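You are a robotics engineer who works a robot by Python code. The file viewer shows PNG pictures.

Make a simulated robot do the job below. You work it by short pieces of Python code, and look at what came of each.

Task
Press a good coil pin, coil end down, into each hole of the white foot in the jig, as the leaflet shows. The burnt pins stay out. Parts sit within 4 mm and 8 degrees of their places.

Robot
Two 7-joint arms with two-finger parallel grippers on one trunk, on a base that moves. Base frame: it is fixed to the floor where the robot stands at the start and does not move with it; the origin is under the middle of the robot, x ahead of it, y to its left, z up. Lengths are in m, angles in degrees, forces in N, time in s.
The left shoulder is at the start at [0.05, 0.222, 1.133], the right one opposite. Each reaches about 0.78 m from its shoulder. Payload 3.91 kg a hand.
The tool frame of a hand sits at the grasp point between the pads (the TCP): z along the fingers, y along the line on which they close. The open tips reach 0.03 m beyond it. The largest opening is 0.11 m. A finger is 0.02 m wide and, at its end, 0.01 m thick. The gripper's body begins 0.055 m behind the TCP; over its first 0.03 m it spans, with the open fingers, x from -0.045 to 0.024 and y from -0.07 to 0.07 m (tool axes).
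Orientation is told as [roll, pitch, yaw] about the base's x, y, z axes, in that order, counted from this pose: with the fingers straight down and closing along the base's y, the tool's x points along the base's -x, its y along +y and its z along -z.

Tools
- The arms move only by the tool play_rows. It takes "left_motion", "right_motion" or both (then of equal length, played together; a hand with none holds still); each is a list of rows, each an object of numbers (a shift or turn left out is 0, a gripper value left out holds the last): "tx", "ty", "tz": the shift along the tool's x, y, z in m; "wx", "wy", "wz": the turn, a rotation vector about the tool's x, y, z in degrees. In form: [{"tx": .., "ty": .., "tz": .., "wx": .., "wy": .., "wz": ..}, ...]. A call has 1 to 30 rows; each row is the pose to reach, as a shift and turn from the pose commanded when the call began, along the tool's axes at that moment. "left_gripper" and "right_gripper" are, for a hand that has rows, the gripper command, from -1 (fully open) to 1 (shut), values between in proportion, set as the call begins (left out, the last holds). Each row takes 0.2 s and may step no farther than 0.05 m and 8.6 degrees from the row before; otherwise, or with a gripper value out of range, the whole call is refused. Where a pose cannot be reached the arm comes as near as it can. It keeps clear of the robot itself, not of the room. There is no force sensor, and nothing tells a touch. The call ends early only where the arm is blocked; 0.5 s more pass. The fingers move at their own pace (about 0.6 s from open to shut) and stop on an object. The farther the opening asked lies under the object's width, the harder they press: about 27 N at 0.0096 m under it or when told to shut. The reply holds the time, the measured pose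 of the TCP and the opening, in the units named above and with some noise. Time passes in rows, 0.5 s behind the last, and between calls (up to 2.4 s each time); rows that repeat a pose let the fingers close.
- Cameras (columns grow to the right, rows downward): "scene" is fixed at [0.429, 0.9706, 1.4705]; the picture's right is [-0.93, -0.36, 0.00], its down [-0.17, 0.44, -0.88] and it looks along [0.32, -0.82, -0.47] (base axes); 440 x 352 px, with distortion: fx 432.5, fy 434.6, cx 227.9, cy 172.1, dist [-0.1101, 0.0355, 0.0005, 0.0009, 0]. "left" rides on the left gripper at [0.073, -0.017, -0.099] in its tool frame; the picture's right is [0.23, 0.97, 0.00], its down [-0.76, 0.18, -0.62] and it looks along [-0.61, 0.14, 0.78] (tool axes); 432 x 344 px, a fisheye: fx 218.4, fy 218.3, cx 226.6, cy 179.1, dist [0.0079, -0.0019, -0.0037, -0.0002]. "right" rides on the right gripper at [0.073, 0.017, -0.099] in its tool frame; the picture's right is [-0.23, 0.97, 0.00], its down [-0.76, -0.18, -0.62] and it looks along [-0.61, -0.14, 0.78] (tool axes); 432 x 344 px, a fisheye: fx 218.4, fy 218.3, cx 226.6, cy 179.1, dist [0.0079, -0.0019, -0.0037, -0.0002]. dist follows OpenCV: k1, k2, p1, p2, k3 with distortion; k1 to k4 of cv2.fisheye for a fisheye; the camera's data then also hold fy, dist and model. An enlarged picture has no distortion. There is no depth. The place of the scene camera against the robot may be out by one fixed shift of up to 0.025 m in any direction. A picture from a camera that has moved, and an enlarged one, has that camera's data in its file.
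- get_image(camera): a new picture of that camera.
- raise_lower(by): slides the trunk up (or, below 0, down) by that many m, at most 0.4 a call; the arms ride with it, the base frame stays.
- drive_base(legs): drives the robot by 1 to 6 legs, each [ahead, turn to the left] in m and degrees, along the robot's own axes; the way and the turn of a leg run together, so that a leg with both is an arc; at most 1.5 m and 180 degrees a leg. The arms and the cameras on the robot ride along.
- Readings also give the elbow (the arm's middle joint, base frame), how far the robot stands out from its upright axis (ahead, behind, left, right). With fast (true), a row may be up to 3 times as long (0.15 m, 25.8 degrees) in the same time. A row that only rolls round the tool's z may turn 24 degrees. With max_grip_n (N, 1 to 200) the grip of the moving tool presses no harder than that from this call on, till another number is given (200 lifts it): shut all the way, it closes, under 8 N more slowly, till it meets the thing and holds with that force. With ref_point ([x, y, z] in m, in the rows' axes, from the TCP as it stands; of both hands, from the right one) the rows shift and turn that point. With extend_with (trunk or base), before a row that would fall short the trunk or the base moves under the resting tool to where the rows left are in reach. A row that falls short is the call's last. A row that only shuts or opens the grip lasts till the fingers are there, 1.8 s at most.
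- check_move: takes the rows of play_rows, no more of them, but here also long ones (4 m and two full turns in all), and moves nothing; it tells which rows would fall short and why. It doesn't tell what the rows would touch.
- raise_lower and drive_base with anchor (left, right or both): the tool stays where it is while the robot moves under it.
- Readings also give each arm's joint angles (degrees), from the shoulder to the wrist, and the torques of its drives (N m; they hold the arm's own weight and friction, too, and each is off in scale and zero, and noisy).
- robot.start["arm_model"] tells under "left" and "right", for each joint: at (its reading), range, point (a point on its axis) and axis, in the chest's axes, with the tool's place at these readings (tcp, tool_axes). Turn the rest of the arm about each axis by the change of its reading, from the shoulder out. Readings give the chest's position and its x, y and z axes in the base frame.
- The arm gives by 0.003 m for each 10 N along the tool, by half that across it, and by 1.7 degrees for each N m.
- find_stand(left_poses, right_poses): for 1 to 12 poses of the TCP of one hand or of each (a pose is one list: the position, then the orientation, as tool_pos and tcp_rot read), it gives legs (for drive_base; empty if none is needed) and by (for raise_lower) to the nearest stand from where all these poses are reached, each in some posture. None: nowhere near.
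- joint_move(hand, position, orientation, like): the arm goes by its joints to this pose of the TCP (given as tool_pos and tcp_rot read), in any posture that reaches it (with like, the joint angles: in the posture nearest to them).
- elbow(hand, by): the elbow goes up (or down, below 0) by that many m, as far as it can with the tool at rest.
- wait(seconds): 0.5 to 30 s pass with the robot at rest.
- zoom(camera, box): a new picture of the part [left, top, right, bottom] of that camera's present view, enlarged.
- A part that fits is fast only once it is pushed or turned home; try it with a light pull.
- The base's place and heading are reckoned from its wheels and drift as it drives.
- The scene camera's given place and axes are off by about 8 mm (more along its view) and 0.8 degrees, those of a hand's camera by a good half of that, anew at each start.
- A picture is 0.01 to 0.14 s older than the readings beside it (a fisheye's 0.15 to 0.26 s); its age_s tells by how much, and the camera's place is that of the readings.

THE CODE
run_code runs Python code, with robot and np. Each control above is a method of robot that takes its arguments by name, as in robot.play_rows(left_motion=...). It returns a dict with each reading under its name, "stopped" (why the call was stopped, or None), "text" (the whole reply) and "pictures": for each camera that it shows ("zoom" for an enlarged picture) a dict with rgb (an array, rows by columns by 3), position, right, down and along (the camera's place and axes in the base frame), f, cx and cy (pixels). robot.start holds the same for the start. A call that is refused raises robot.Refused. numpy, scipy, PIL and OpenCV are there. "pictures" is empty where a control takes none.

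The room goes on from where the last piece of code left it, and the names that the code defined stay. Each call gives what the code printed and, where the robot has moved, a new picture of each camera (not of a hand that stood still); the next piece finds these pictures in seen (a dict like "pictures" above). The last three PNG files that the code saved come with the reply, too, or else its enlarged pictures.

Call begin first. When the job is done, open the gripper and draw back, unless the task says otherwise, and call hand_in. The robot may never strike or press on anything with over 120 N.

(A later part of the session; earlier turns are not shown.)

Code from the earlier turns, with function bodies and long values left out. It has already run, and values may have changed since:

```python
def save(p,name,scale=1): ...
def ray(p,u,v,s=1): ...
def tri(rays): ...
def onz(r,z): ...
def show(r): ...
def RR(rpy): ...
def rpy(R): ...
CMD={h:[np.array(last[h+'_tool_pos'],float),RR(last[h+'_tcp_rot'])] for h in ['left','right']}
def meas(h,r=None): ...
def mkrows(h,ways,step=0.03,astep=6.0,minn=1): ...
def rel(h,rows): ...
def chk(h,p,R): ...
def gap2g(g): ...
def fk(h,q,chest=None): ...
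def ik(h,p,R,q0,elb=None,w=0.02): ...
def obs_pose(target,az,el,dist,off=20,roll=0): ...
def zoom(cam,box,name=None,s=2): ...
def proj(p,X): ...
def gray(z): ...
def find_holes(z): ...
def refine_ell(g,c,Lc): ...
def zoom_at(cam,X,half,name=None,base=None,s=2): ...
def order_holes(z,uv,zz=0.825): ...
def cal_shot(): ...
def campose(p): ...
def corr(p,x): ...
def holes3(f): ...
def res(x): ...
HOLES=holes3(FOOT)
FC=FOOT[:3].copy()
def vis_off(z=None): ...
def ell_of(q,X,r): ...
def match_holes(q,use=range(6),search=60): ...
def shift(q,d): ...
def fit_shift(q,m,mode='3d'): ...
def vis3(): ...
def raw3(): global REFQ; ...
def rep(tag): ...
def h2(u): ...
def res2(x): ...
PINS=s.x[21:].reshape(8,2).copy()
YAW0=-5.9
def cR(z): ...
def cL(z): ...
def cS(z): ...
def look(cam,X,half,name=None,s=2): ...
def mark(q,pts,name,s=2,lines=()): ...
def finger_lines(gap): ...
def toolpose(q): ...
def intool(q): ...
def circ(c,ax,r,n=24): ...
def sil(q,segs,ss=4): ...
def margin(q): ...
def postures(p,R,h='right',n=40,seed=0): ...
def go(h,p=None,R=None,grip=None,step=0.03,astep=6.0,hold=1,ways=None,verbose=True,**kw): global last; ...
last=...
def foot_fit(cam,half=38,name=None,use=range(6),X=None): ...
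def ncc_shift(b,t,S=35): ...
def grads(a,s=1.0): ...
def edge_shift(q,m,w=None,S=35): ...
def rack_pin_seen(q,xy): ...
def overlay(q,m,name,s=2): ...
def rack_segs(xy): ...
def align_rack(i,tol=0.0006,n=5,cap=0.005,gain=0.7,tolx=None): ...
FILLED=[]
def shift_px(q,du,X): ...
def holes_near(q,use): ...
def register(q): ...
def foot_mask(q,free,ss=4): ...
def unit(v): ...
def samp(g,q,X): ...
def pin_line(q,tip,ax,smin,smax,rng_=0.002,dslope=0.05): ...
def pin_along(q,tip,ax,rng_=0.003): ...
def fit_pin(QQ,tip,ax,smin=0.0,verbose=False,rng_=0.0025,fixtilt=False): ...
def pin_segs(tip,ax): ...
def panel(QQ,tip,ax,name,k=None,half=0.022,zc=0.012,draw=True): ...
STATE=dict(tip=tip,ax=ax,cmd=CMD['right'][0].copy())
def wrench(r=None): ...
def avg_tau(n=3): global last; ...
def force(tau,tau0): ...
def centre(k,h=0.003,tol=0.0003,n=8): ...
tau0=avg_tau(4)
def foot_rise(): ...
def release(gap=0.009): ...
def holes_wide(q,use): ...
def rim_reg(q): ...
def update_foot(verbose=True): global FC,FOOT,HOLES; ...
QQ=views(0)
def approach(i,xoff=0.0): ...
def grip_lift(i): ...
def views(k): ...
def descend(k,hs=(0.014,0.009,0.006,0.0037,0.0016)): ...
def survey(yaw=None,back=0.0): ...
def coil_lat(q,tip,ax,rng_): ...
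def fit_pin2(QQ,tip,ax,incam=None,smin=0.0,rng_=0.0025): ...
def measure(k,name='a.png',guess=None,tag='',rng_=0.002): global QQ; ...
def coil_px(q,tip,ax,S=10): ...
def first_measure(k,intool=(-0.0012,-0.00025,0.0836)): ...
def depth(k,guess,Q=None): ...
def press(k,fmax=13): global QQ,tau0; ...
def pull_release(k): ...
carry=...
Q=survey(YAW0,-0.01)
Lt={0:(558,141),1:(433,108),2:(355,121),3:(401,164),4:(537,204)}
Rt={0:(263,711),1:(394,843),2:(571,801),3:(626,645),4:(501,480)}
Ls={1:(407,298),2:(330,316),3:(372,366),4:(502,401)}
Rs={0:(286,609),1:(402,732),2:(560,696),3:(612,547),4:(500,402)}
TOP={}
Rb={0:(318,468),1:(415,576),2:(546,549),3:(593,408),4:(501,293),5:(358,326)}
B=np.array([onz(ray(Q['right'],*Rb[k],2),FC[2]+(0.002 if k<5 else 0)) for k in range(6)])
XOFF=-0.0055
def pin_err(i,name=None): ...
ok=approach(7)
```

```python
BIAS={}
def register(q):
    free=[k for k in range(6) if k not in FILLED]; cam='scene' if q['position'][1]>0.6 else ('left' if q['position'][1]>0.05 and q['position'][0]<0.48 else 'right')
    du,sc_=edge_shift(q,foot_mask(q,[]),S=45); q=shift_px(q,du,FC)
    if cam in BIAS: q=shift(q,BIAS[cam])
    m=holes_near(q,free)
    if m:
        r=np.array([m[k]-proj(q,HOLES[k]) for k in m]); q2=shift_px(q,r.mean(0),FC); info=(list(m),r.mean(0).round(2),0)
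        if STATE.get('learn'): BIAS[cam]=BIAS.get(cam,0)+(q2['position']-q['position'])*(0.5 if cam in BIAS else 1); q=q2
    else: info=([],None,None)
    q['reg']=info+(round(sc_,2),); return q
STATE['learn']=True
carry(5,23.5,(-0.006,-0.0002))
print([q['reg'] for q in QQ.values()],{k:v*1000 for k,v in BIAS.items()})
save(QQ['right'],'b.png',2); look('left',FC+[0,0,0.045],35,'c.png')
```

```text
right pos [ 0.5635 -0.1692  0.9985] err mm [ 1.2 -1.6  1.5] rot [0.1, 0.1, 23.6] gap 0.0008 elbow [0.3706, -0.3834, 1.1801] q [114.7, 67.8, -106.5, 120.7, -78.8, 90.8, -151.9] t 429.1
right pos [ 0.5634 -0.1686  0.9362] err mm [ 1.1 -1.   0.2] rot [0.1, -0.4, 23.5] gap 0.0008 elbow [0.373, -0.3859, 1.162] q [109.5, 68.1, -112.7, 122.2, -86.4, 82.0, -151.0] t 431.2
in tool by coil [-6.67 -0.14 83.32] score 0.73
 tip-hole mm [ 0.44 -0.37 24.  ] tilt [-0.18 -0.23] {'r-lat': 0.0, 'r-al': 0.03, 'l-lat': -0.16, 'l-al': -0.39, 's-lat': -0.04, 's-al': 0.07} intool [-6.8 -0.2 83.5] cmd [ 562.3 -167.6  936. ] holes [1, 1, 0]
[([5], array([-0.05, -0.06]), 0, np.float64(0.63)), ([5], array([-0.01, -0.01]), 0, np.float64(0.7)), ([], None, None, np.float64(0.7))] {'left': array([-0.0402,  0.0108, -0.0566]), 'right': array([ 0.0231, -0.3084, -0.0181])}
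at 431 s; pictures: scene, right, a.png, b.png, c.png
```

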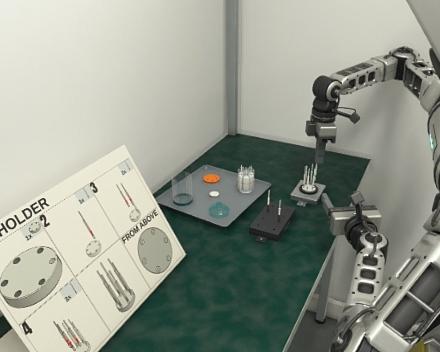

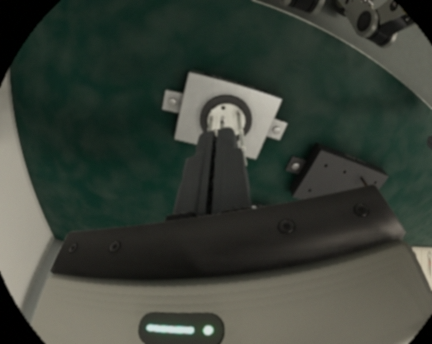

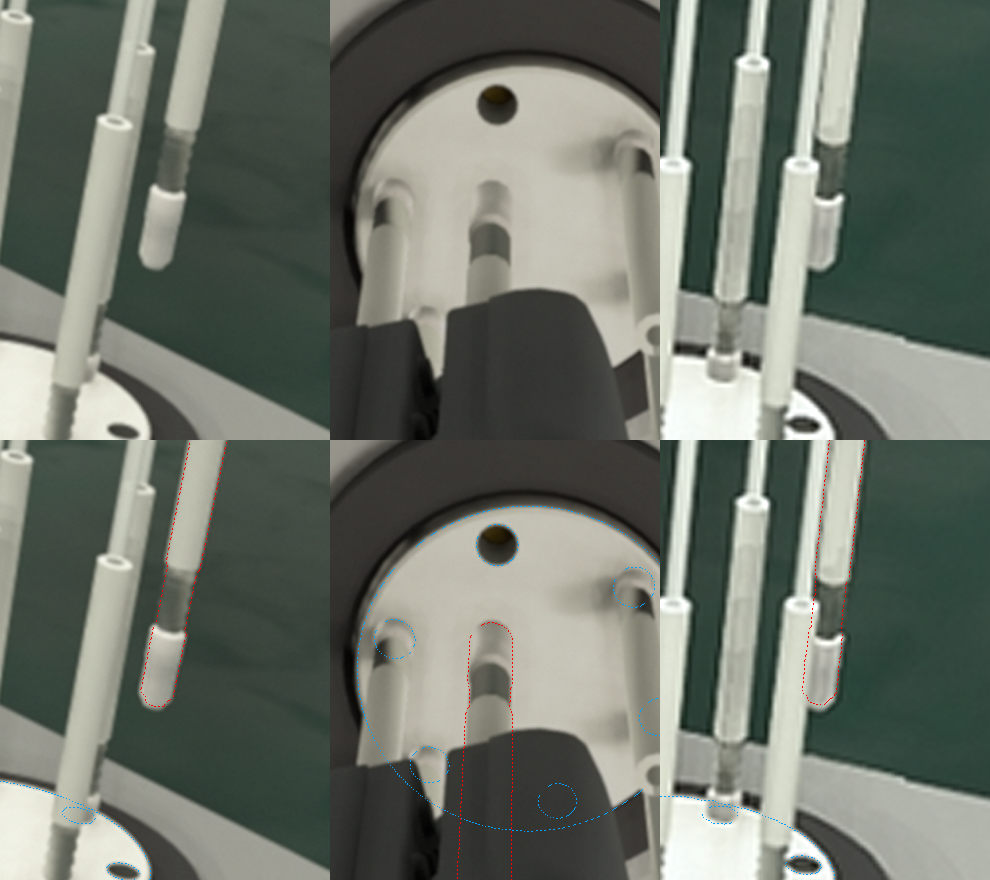

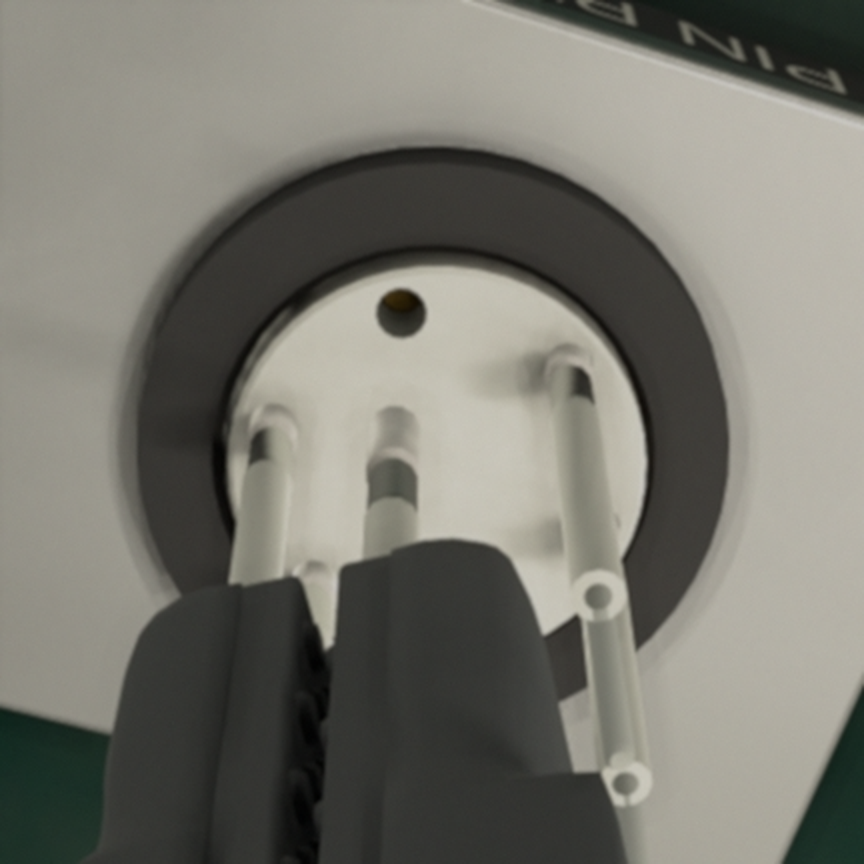

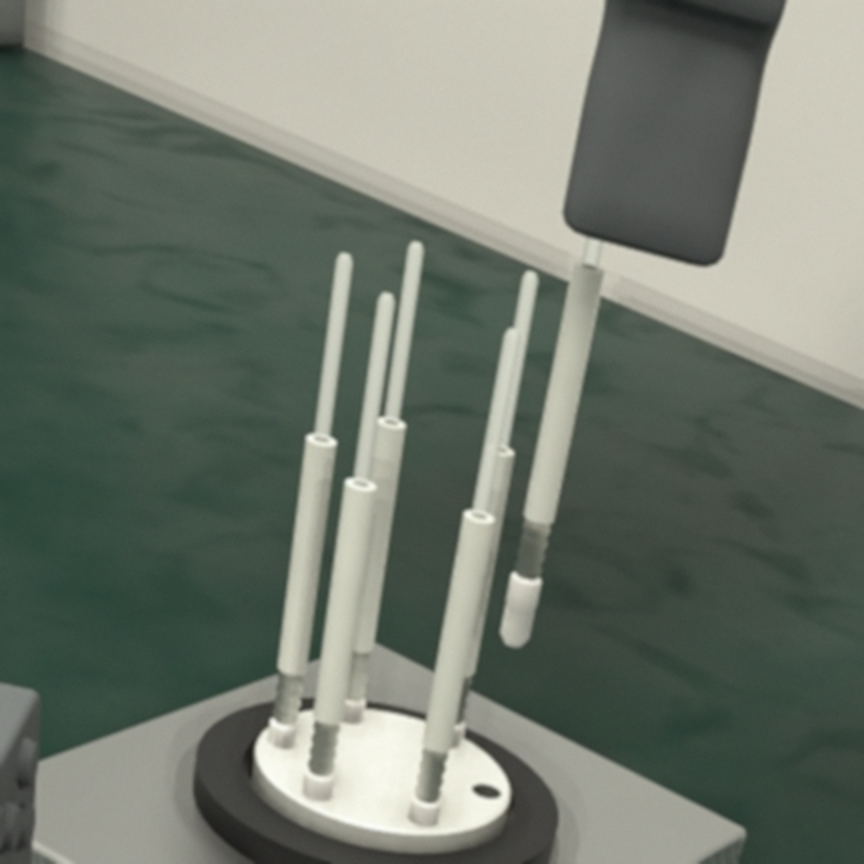

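```python
def descend(k,hs):
    offs=[STATE['tip']-STATE['cmd']]
    for h in hs:
        STATE['learn']=h>0.008
        o=np.mean(offs[-4:],0); o[2]=offs[-1][2]
        go('right',HOLES[k]+[0,0,h]-o,verbose=False,hold=2,step=0.003 if h>0.005 else 0.001)
        e=measure(k); offs.append(STATE['tip']-STATE['cmd']); print('      ',[q['reg'][1] for q in QQ.values()])
        if STATE['res']>0.6 or np.linalg.norm(e[:2])>0.002: print('doubtful'); return False
    STATE['off']=np.mean(offs[-4:],0); STATE['offs']=offs
    return True
ok=descend(5,(0.019,0.014,0.009,0.006,0.0037,0.0016)); print(ok)
look('left',FC+[0,0,0.045],35,'b.png')
```

```text
tip-hole mm [ 0.12 -0.14 19.56] tilt [-0.24 -0.23] {'r-lat': 0.01, 'r-al': 0.0, 'l-lat': -0.29, 'l-al': -0.02, 's-lat': 0.18, 's-al': 0.02} intool [-6.9 -0.2 83.9] cmd [ 561.9 -167.3  931. ] holes [1, 1, 0]
       [array([-0.38,  0.06]), array([ 0.4 , -0.14]), None]
 tip-hole mm [ 0.36 -0.04 13.95] tilt [-0.3 -0.3] {'r-lat': 0.01, 'r-al': 0.0, 'l-lat': -0.25, 'l-al': -0.09, 's-lat': 0.32, 's-al': 0.09} intool [-6.8 -0.2 83.7] cmd [ 561.8 -167.2  925.4] holes [1, 1, 0]
       [array([-0.39,  0.38]), array([0.24, 0.21]), None]
 tip-hole mm [0.24 0.6  9.16] tilt [-0.28 -0.23] {'r-lat': -0.0, 'r-al': 0.04, 'l-lat': -0.1, 'l-al': -0.15, 's-lat': -0.12, 's-al': 0.03} intool [-6.8 -0.2 83.5] cmd [ 561.7 -167.2  920.5] holes [0, 1, 0]
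       [None, array([ 0.11, -0.03]), None]
 tip-hole mm [ 0.42 -0.06  6.22] tilt [-0.28 -0.22] {'r-lat': -0.0, 'r-al': 0.04, 'l-lat': -0.21, 'l-al': -0.11, 's-lat': -0.08, 's-al': 0.02} intool [-6.9 -0.2 83.8] cmd [ 561.6 -167.3  917.3] holes [0, 1, 0]
       [None, array([ 0.11, -0.09]), None]
 tip-hole mm [ 0.54 -0.3   4.13] tilt [-0.32 -0.17] {'r-lat': 0.0, 'r-al': 0.01, 'l-lat': -0.13, 'l-al': 0.01, 's-lat': 0.02, 's-al': -0.03} intool [-7.2 -0.3 84.6] cmd [ 561.5 -167.3  914.8] holes [0, 1, 0]
       [None, array([0.18, 0.05]), None]
 tip-hole mm [-0.12  0.45  1.82] tilt [-0.32 -0.15] {'r-lat': 0.0, 'r-al': -0.02, 'l-lat': 0.04, 'l-al': -0.03, 's-lat': 0.07, 's-al': 0.06} intool [-6.6 -0.1 83.1] cmd [ 561.3 -167.3  912.3] holes [0, 0, 0]
       [None, None, None]
True
at 437 s; pictures: scene, right, a.png, b.png
```

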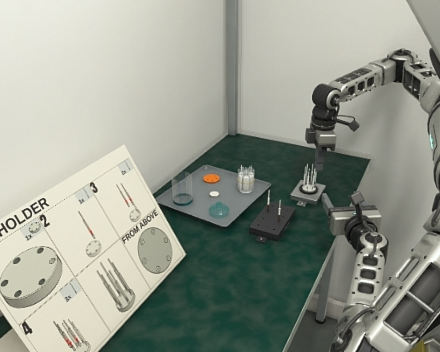

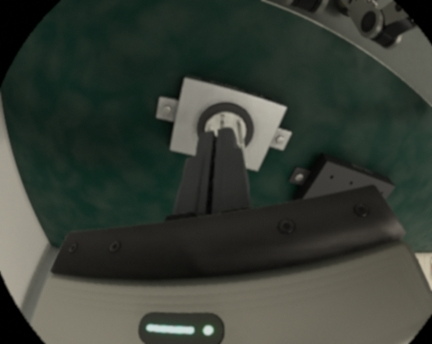

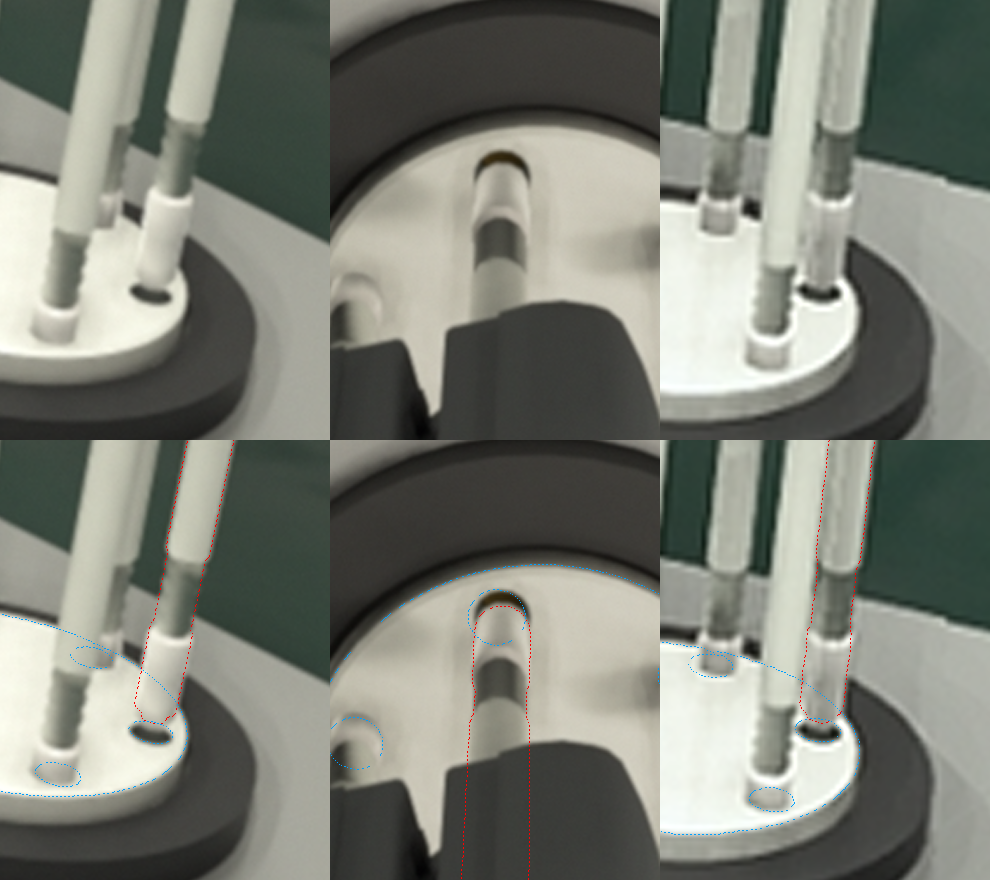

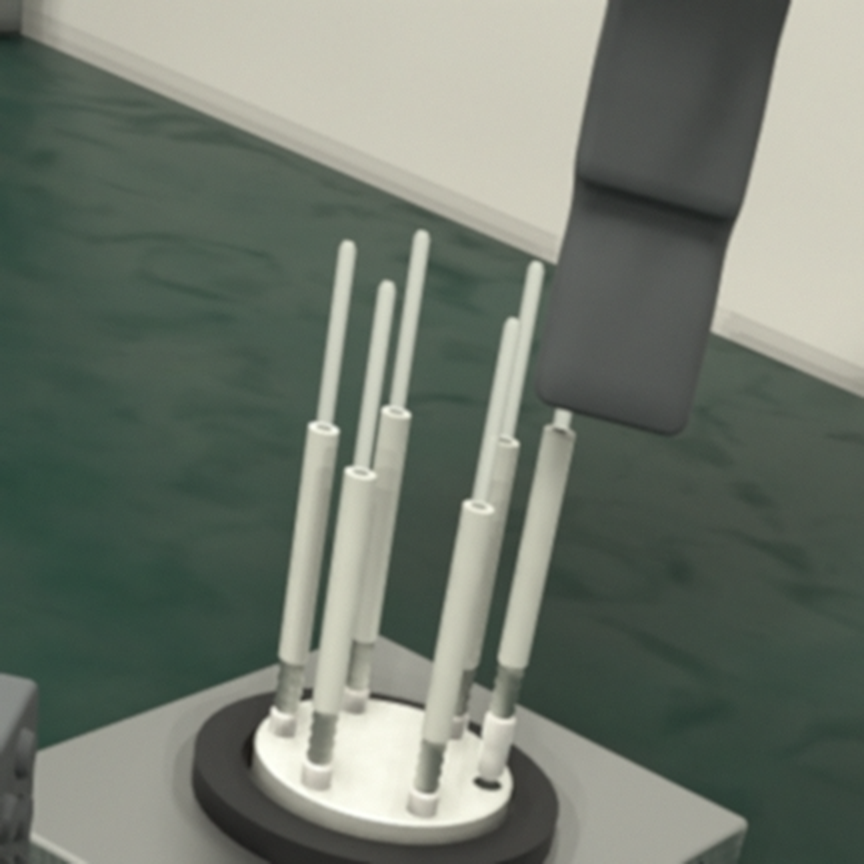

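```python
STATE['learn']=False
ok=press(5); print(ok)
look('left',FC+[0,0,0.035],35,'b.png')
```

```text
depth [ 0.12 -0.03] F [ 0.4  0.5 -2.3] give mm 0.2
  depth [-1.01 -1.21] F [ 0.3  0.4 -3.6] give mm 0.6
  depth [-2.06 -2.06] F [ 0.3  0.6 -5.2] give mm 1.1
  depth [-2.81 -3.61] F [ 0.3  0.4 -5.1] give mm 1.5
  depth [-4.86 -4.91] F [-0.1  0.5 -4.6] give mm 1.3
  depth [-6.48 -6.38] F [-0.1  0.5 -5.8] give mm 1.2
  depth [-6.55 -6.45] F [-0.1  0.7 -7.9] give mm 2.7
  depth [-6.7  -6.55] F [ -0.6   0.4 -10.6] give mm 4.1
  depth [-6.7 -6.5] F [ -1.3  -1.  -10.7] give mm 5.6
  depth [-6.65 -6.55] F [ -1.4  -1.1 -11.1] give mm 7.1
  depth [-6.7  -6.55] F [ -0.9   0.2 -12.1] give mm 8.6
  eased [-6.62 -6.57] [-3.2 -1.   1.8]
True
at 478 s; pictures: scene, right, left, a.png, b.png
```

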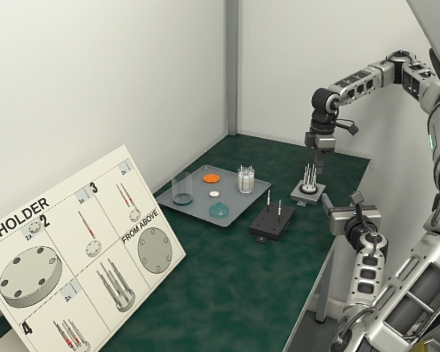

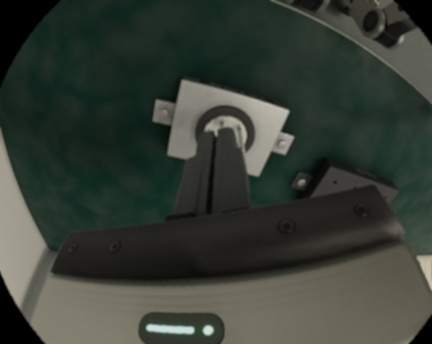

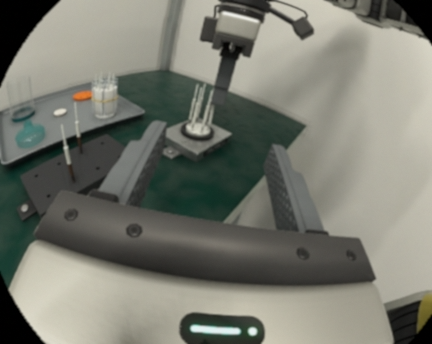

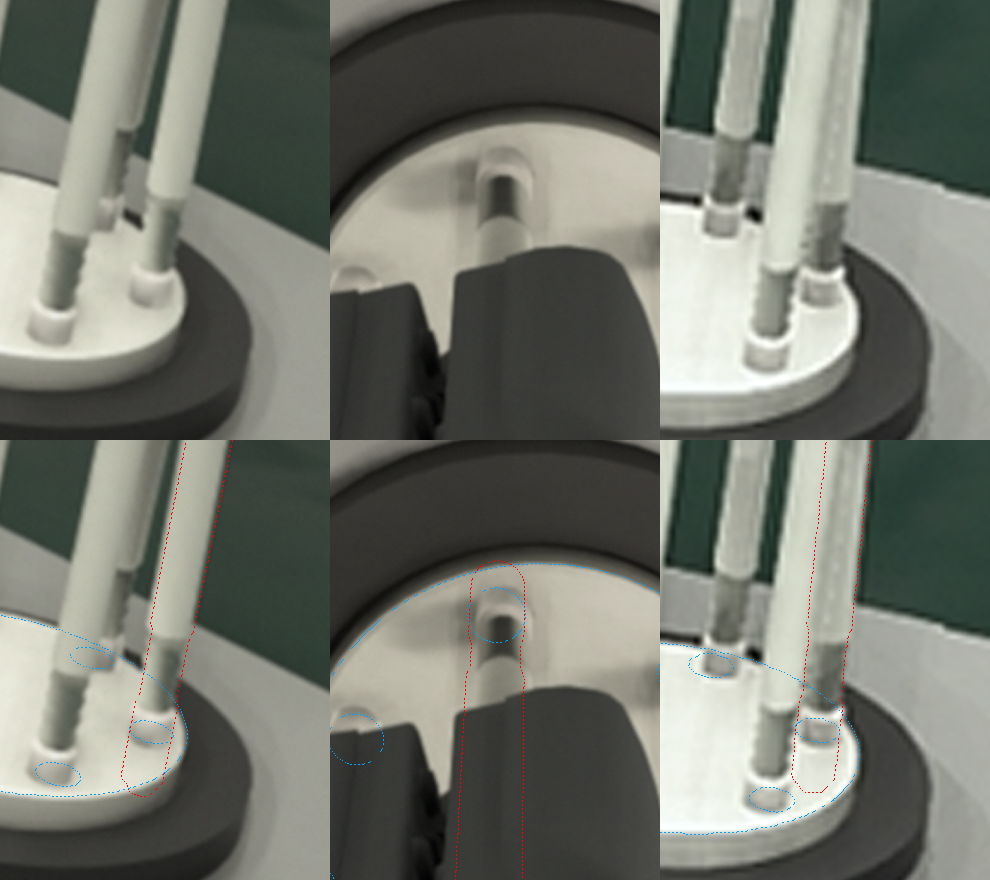

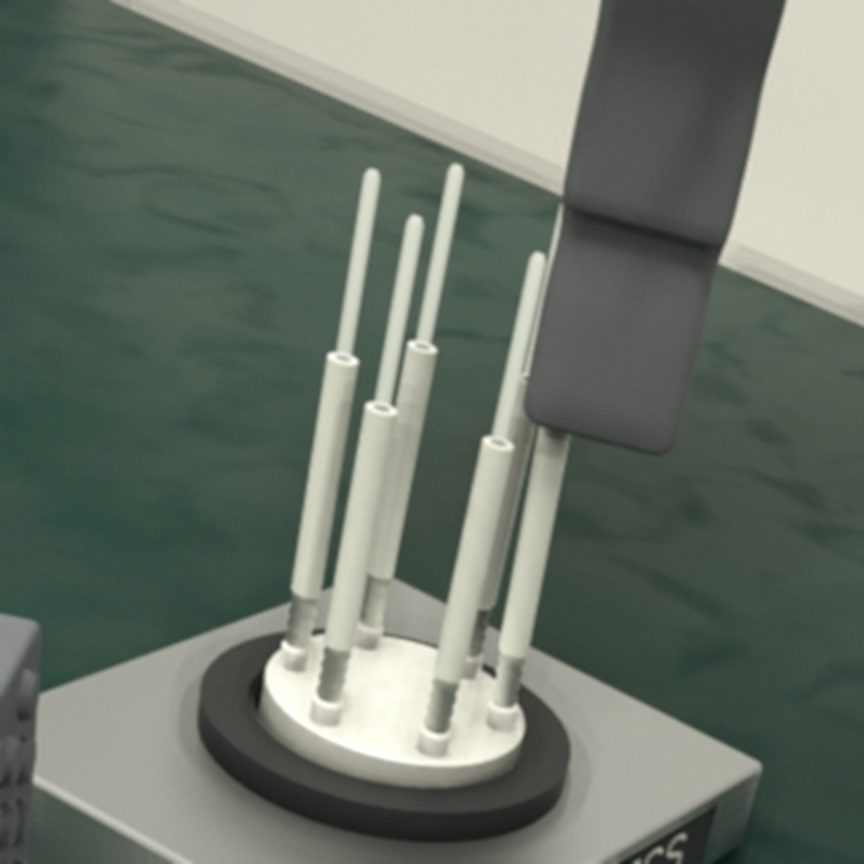

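```python
print('cmd',CMD['right'][0],'foot rise',foot_rise())
z1=CMD['right'][0][2]
for dz in (-0.002,-0.0035,-0.005,-0.003):
    go('right',[*CMD['right'][0][:2],z1+dz],verbose=False,hold=2,step=0.001)
    print(dz,'depth',depth(5,-0.0062)[1],'F',force(avg_tau(),tau0).round(1),'foot rise',round(foot_rise(),2))
look('left',FC+[0,0,0.035],35,'b.png')
```

```text
cmd [ 0.5613 -0.1673  0.9023] foot rise 0.8634290172446263
-0.002 depth [-6.65 -6.55] F [-3.8 -1.6 -1.3] foot rise 0.52
-0.0035 depth [-6.6 -6.6] F [-1.1  0.2 -6. ] foot rise 0.13
-0.005 depth [-6.7 -6.6] F [ -0.9  -1.1 -10.8] foot rise 0.15
-0.003 depth [-6.55 -6.55] F [-1.1  0.  -5.8] foot rise 0.12
at 496 s; pictures: scene, left, b.png
```

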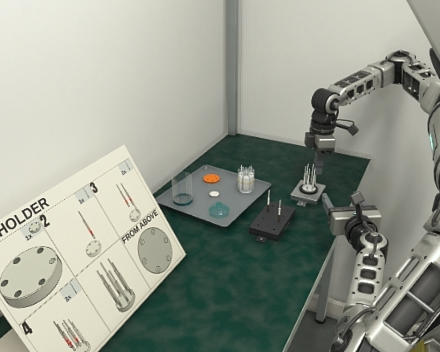

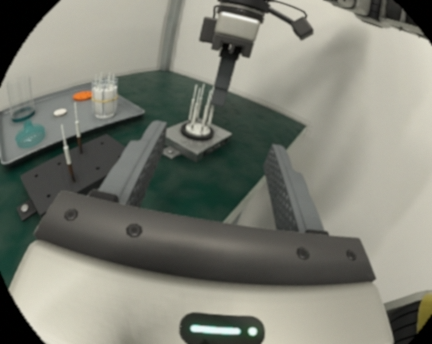

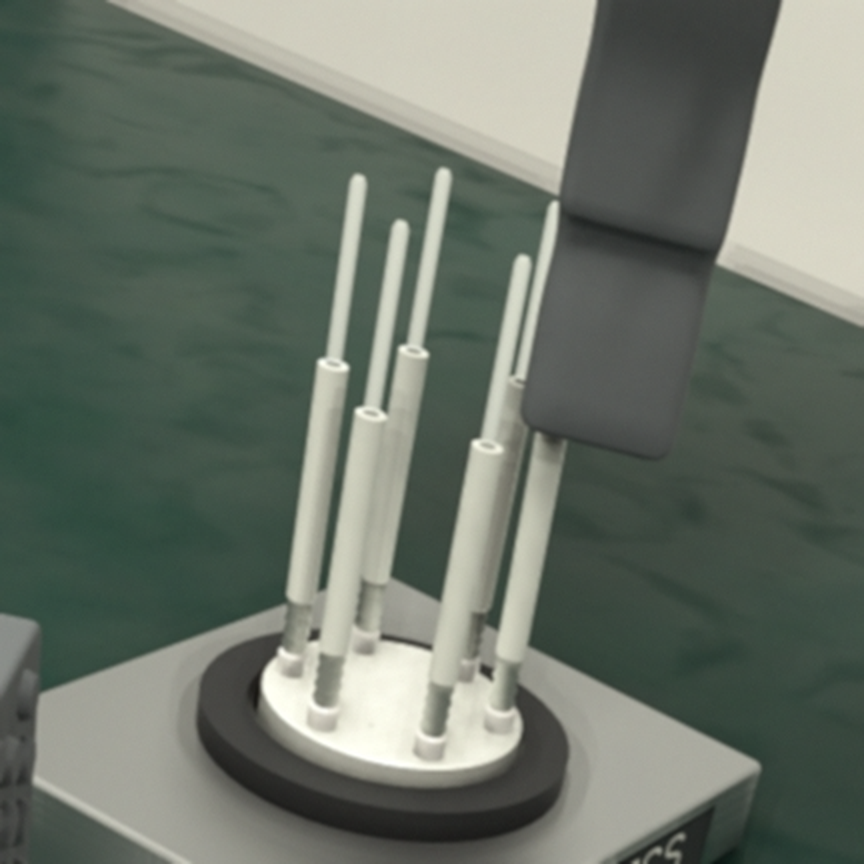

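```python
go('right',[*CMD['right'][0][:2],z1-0.002],verbose=False,hold=2,step=0.001)
release(0.0075); FILLED.append(5)
go('right',[*CMD['right'][0][:2],0.96],hold=0,verbose=False)
go('right',[FC[0]+0.012,FC[1],0.96],[0,0,YAW0],hold=2)
BIAS.clear()
Q={'left':register(look('left',FC+[0,0,0.03],33,'a.png')),'right':register(look('right',FC+[0,0,0.02],40,'b.png')),'scene':register(look('scene',FC+[0,0,0.025],37,'c.png'))}
print('foot rise',foot_rise())
```

```text
right pos [ 0.5618 -0.1672  0.9326] err mm [0.5 0.1 0.3] rot [0.0, 0.0, 23.6] gap 0.0074 elbow [0.3751, -0.3839, 1.1647] q [108.9, 67.7, -113.0, 122.2, -86.8, 81.7, -150.7] t 503.3
right pos [ 0.5941 -0.1626  0.9611] err mm [ 0.9 -1.7  1.1] rot [0.1, -0.2, -6.2] gap 0.0074 elbow [0.3958, -0.3709, 1.1803] q [111.0, 62.6, -110.9, 114.9, -82.3, 84.0, -123.4] t 505.5
foot rise 0.18484477142435307
at 506 s; pictures: scene, right, left, a.png, b.png, c.png
```

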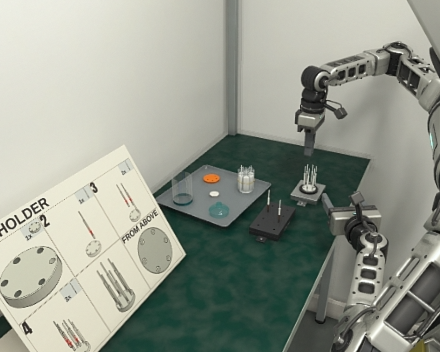

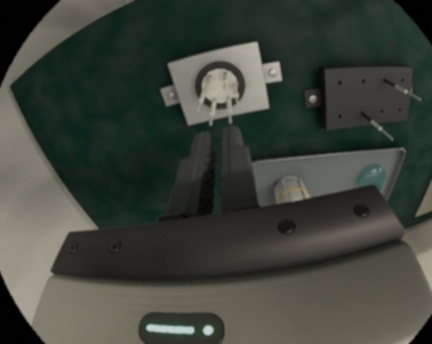

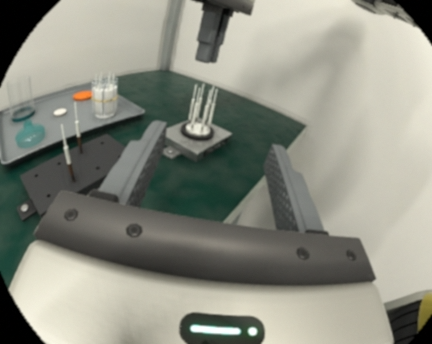

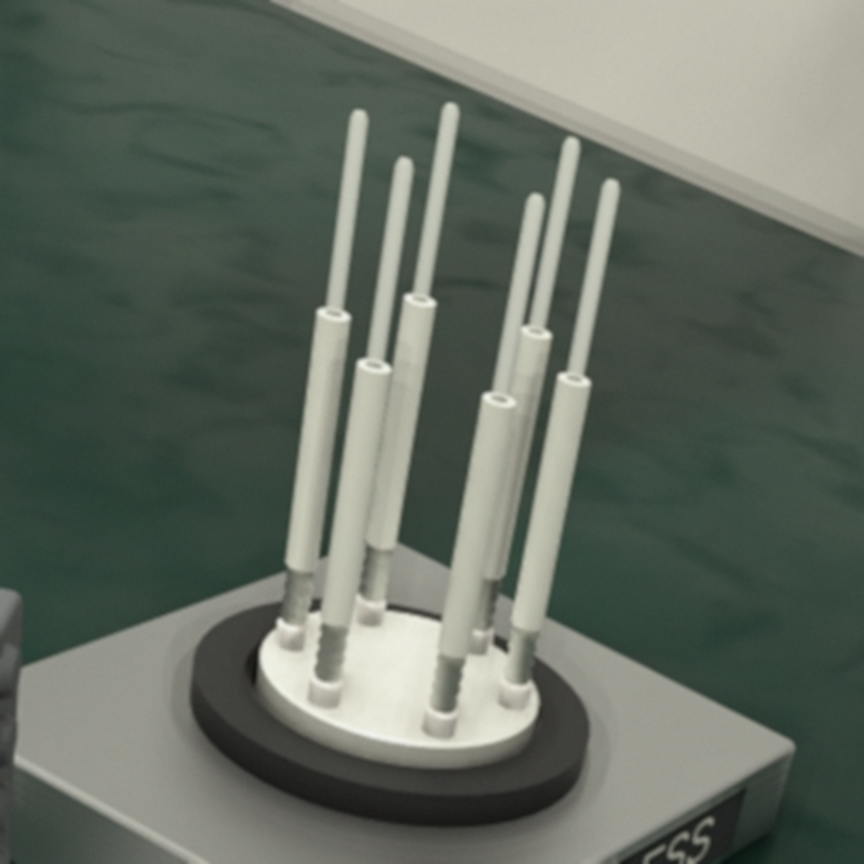

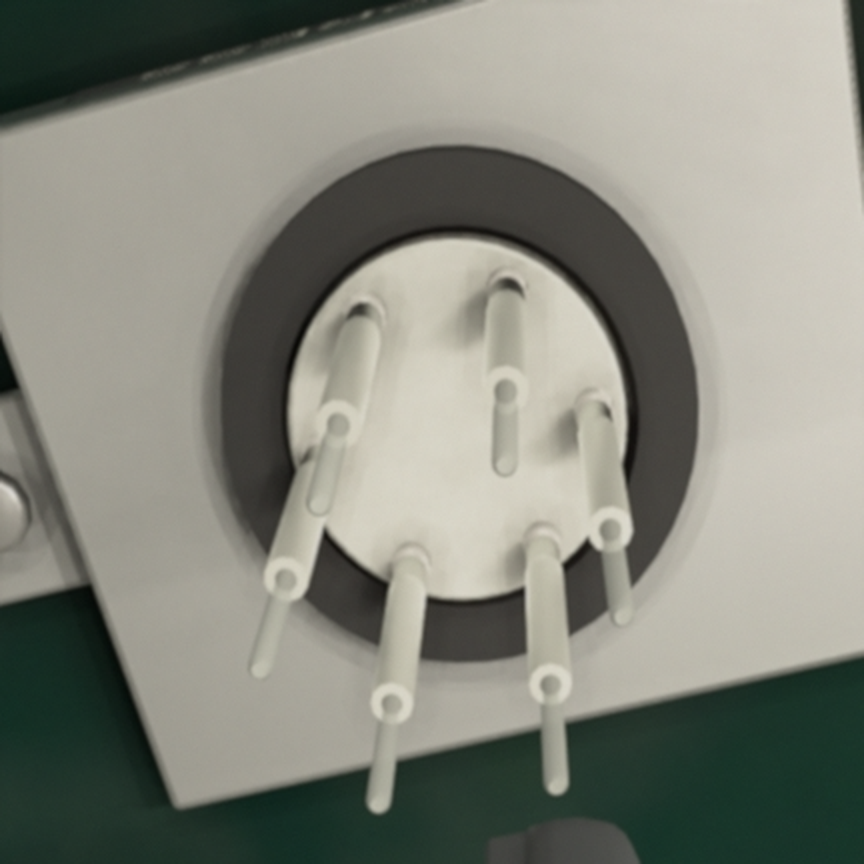

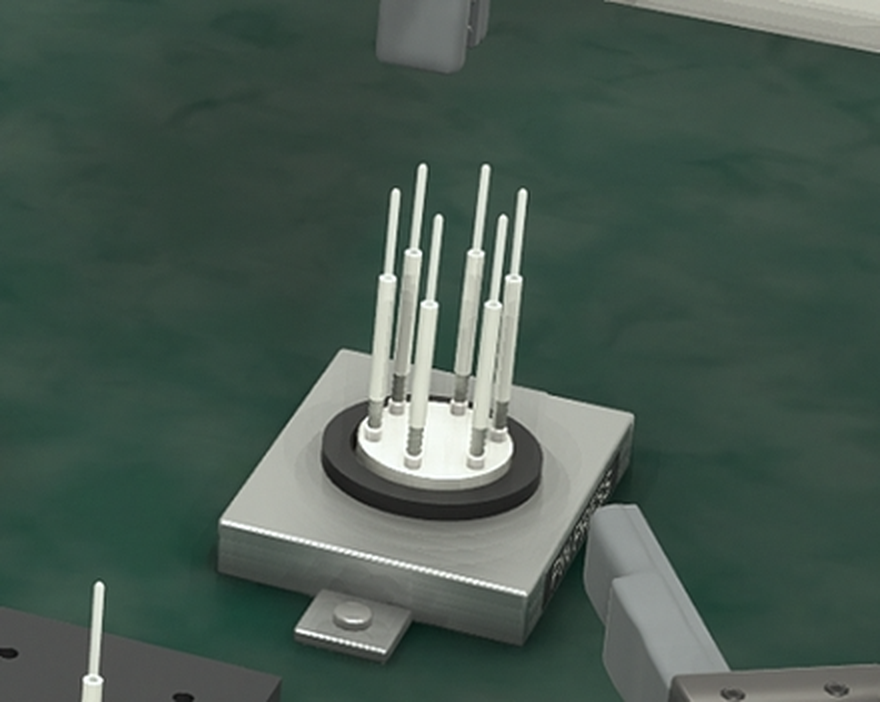

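```python
Lt={0:(571,146),1:(450,111),2:(359,118),3:(404,165),4:(535,202),5:(611,187)}; Rt={0:(259,668),1:(378,803),2:(557,785),3:(622,616),4:(505,464),5:(319,504)}
St={0:(486,168),1:(422,168),2:(396,192),3:(438,218),4:(502,219),5:(523,193)}
T=[]
for k in range(6):
    X,e=tri([ray(Q['left'],*Lt[k],2),ray(Q['right'],*Rt[k],2),ray(Q['scene'],*St[k],2)]); T.append(X)
    d=(X-HOLES[k])*1000; print(k,'top - hole mm',d.round(2),'lean at most, deg',np.degrees(np.hypot(*d[:2])/d[2]).round(1),'res',(np.array(e)*1000).round(2))
T=np.array(T); print('ring radius of tops',(np.linalg.norm(T[:,:2]-T[:,:2].mean(0),axis=1)*1000).round(1),'spacing',(np.linalg.norm(T-np.roll(T,1,0),axis=1)*1000).round(1))
go('right',[FC[0]+0.012,FC[1],1.04],hold=0,verbose=False)
print(chk('right',[0.52,-0.10,1.08],[0,0,0]))
go('right',[0.52,-0.10,1.08],[0,0,0],grip=-1,hold=3)
print(last['stands out'])
pl=CMD['left'][0]+np.array([-0.01,0.04,0.03]); t=chk('left',pl,CMD['left'][1]); print(t)
if 'every row' in t: go('left',pl,grip=-1,hold=3,step=0.015)
last=robot.wait(seconds=3)
look('scene',FC+[0,0,0.025],37,'a.png'); zoom('scene',[150,140,350,260],'b.png')
```

```text
0 top - hole mm [-1.81  0.15 69.46] lean at most, deg 1.5 res [0.3  0.26 0.05]
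1 top - hole mm [-1.28 -0.92 69.4 ] lean at most, deg 1.3 res [0.26 0.22 0.12]
2 top - hole mm [ 0.37 -0.62 69.58] lean at most, deg 0.6 res [0.18 0.12 0.08]
3 top - hole mm [ 0.47 -0.01 69.52] lean at most, deg 0.4 res [0.19 0.25 0.13]
4 top - hole mm [ 0.1   0.83 69.37] lean at most, deg 0.7 res [0.25 0.33 0.27]
5 top - hole mm [-0.28  0.99 69.53] lean at most, deg 0.8 res [0.27 0.21 0.2 ]
ring radius of tops [15.7 15.5 16.  15.6 15.7 15.1] spacing [14.9 15.7 16.2 15.9 15.6 15.5]
every row is in reach
right pos [ 0.5204 -0.1021  1.0803] err mm [ 0.4 -2.1  0.3] rot [-0.1, -0.1, 0.0] gap 0.1099 elbow [0.3867, -0.356, 1.2303] q [127.6, 57.7, -101.2, 124.7, -62.0, 95.9, -113.4] t 508.1
[0.367, 0.293, 0.441, 0.525]
every row is in reach
left pos [0.4582 0.071  0.9401] err mm [-1.6 -0.6 -0.3] rot [143.1, 89.7, -101.6] gap 0.11 elbow [0.3696, 0.5316, 0.9474] q [34.2, 46.4, -89.6, 138.6, -51.9, -26.4, -94.1] t 509.6
at 513 s; pictures: scene, right, left, a.png, b.png
```

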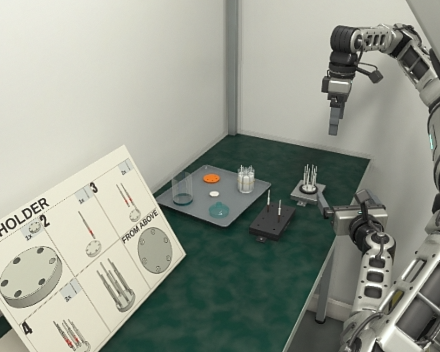

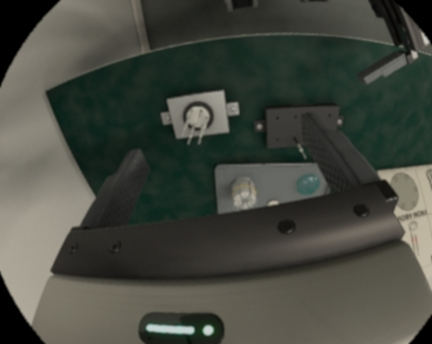

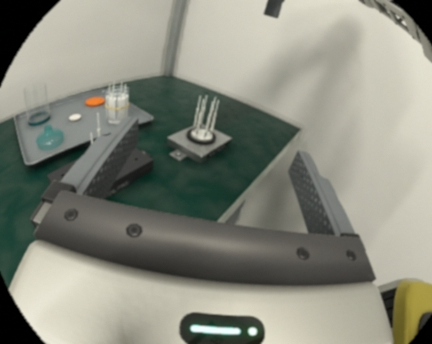

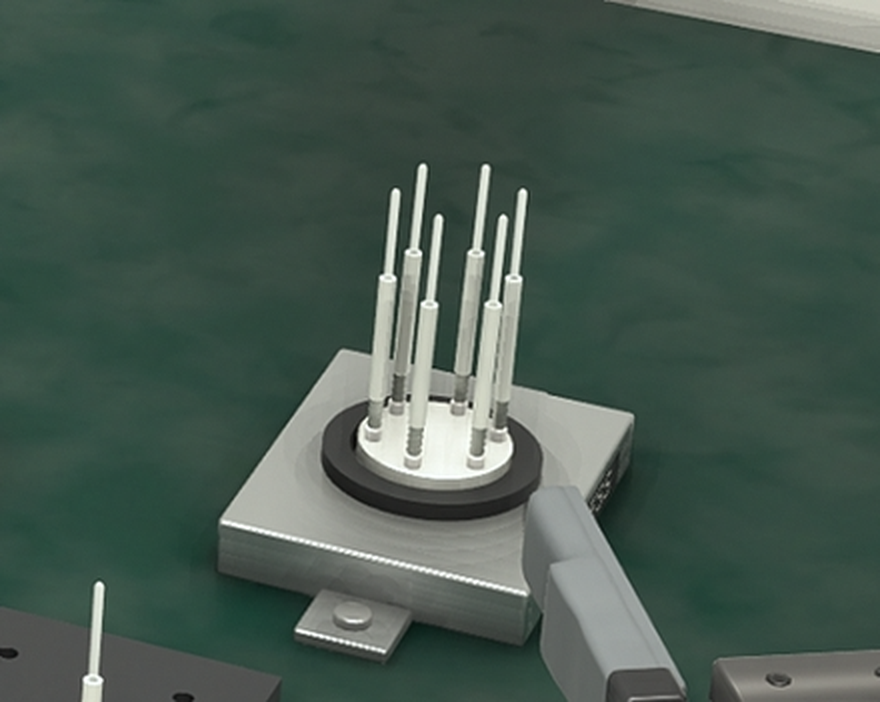

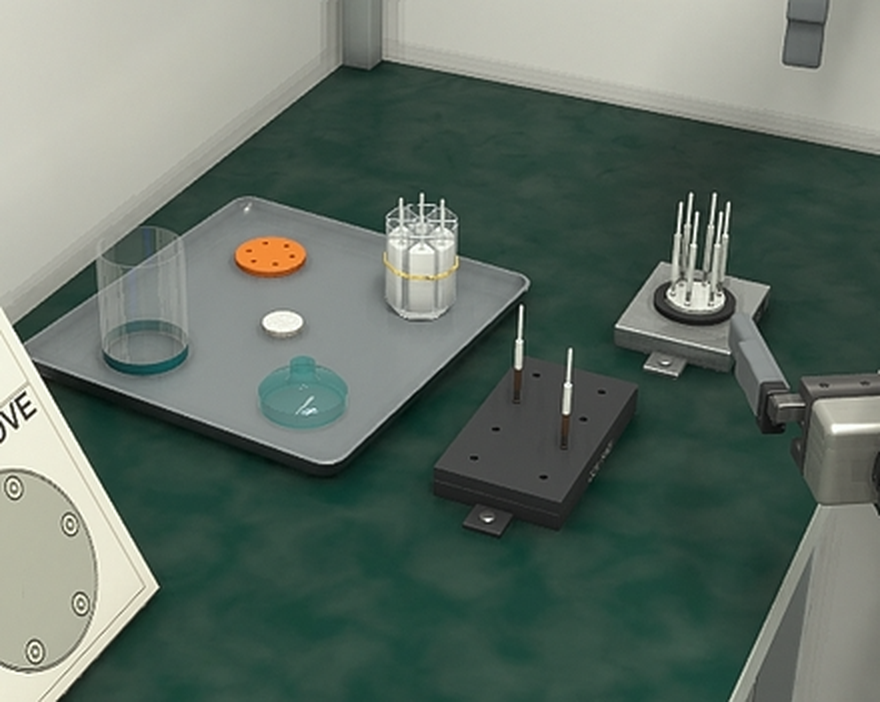

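Request:
hand_in()

```text
Handed in.
```

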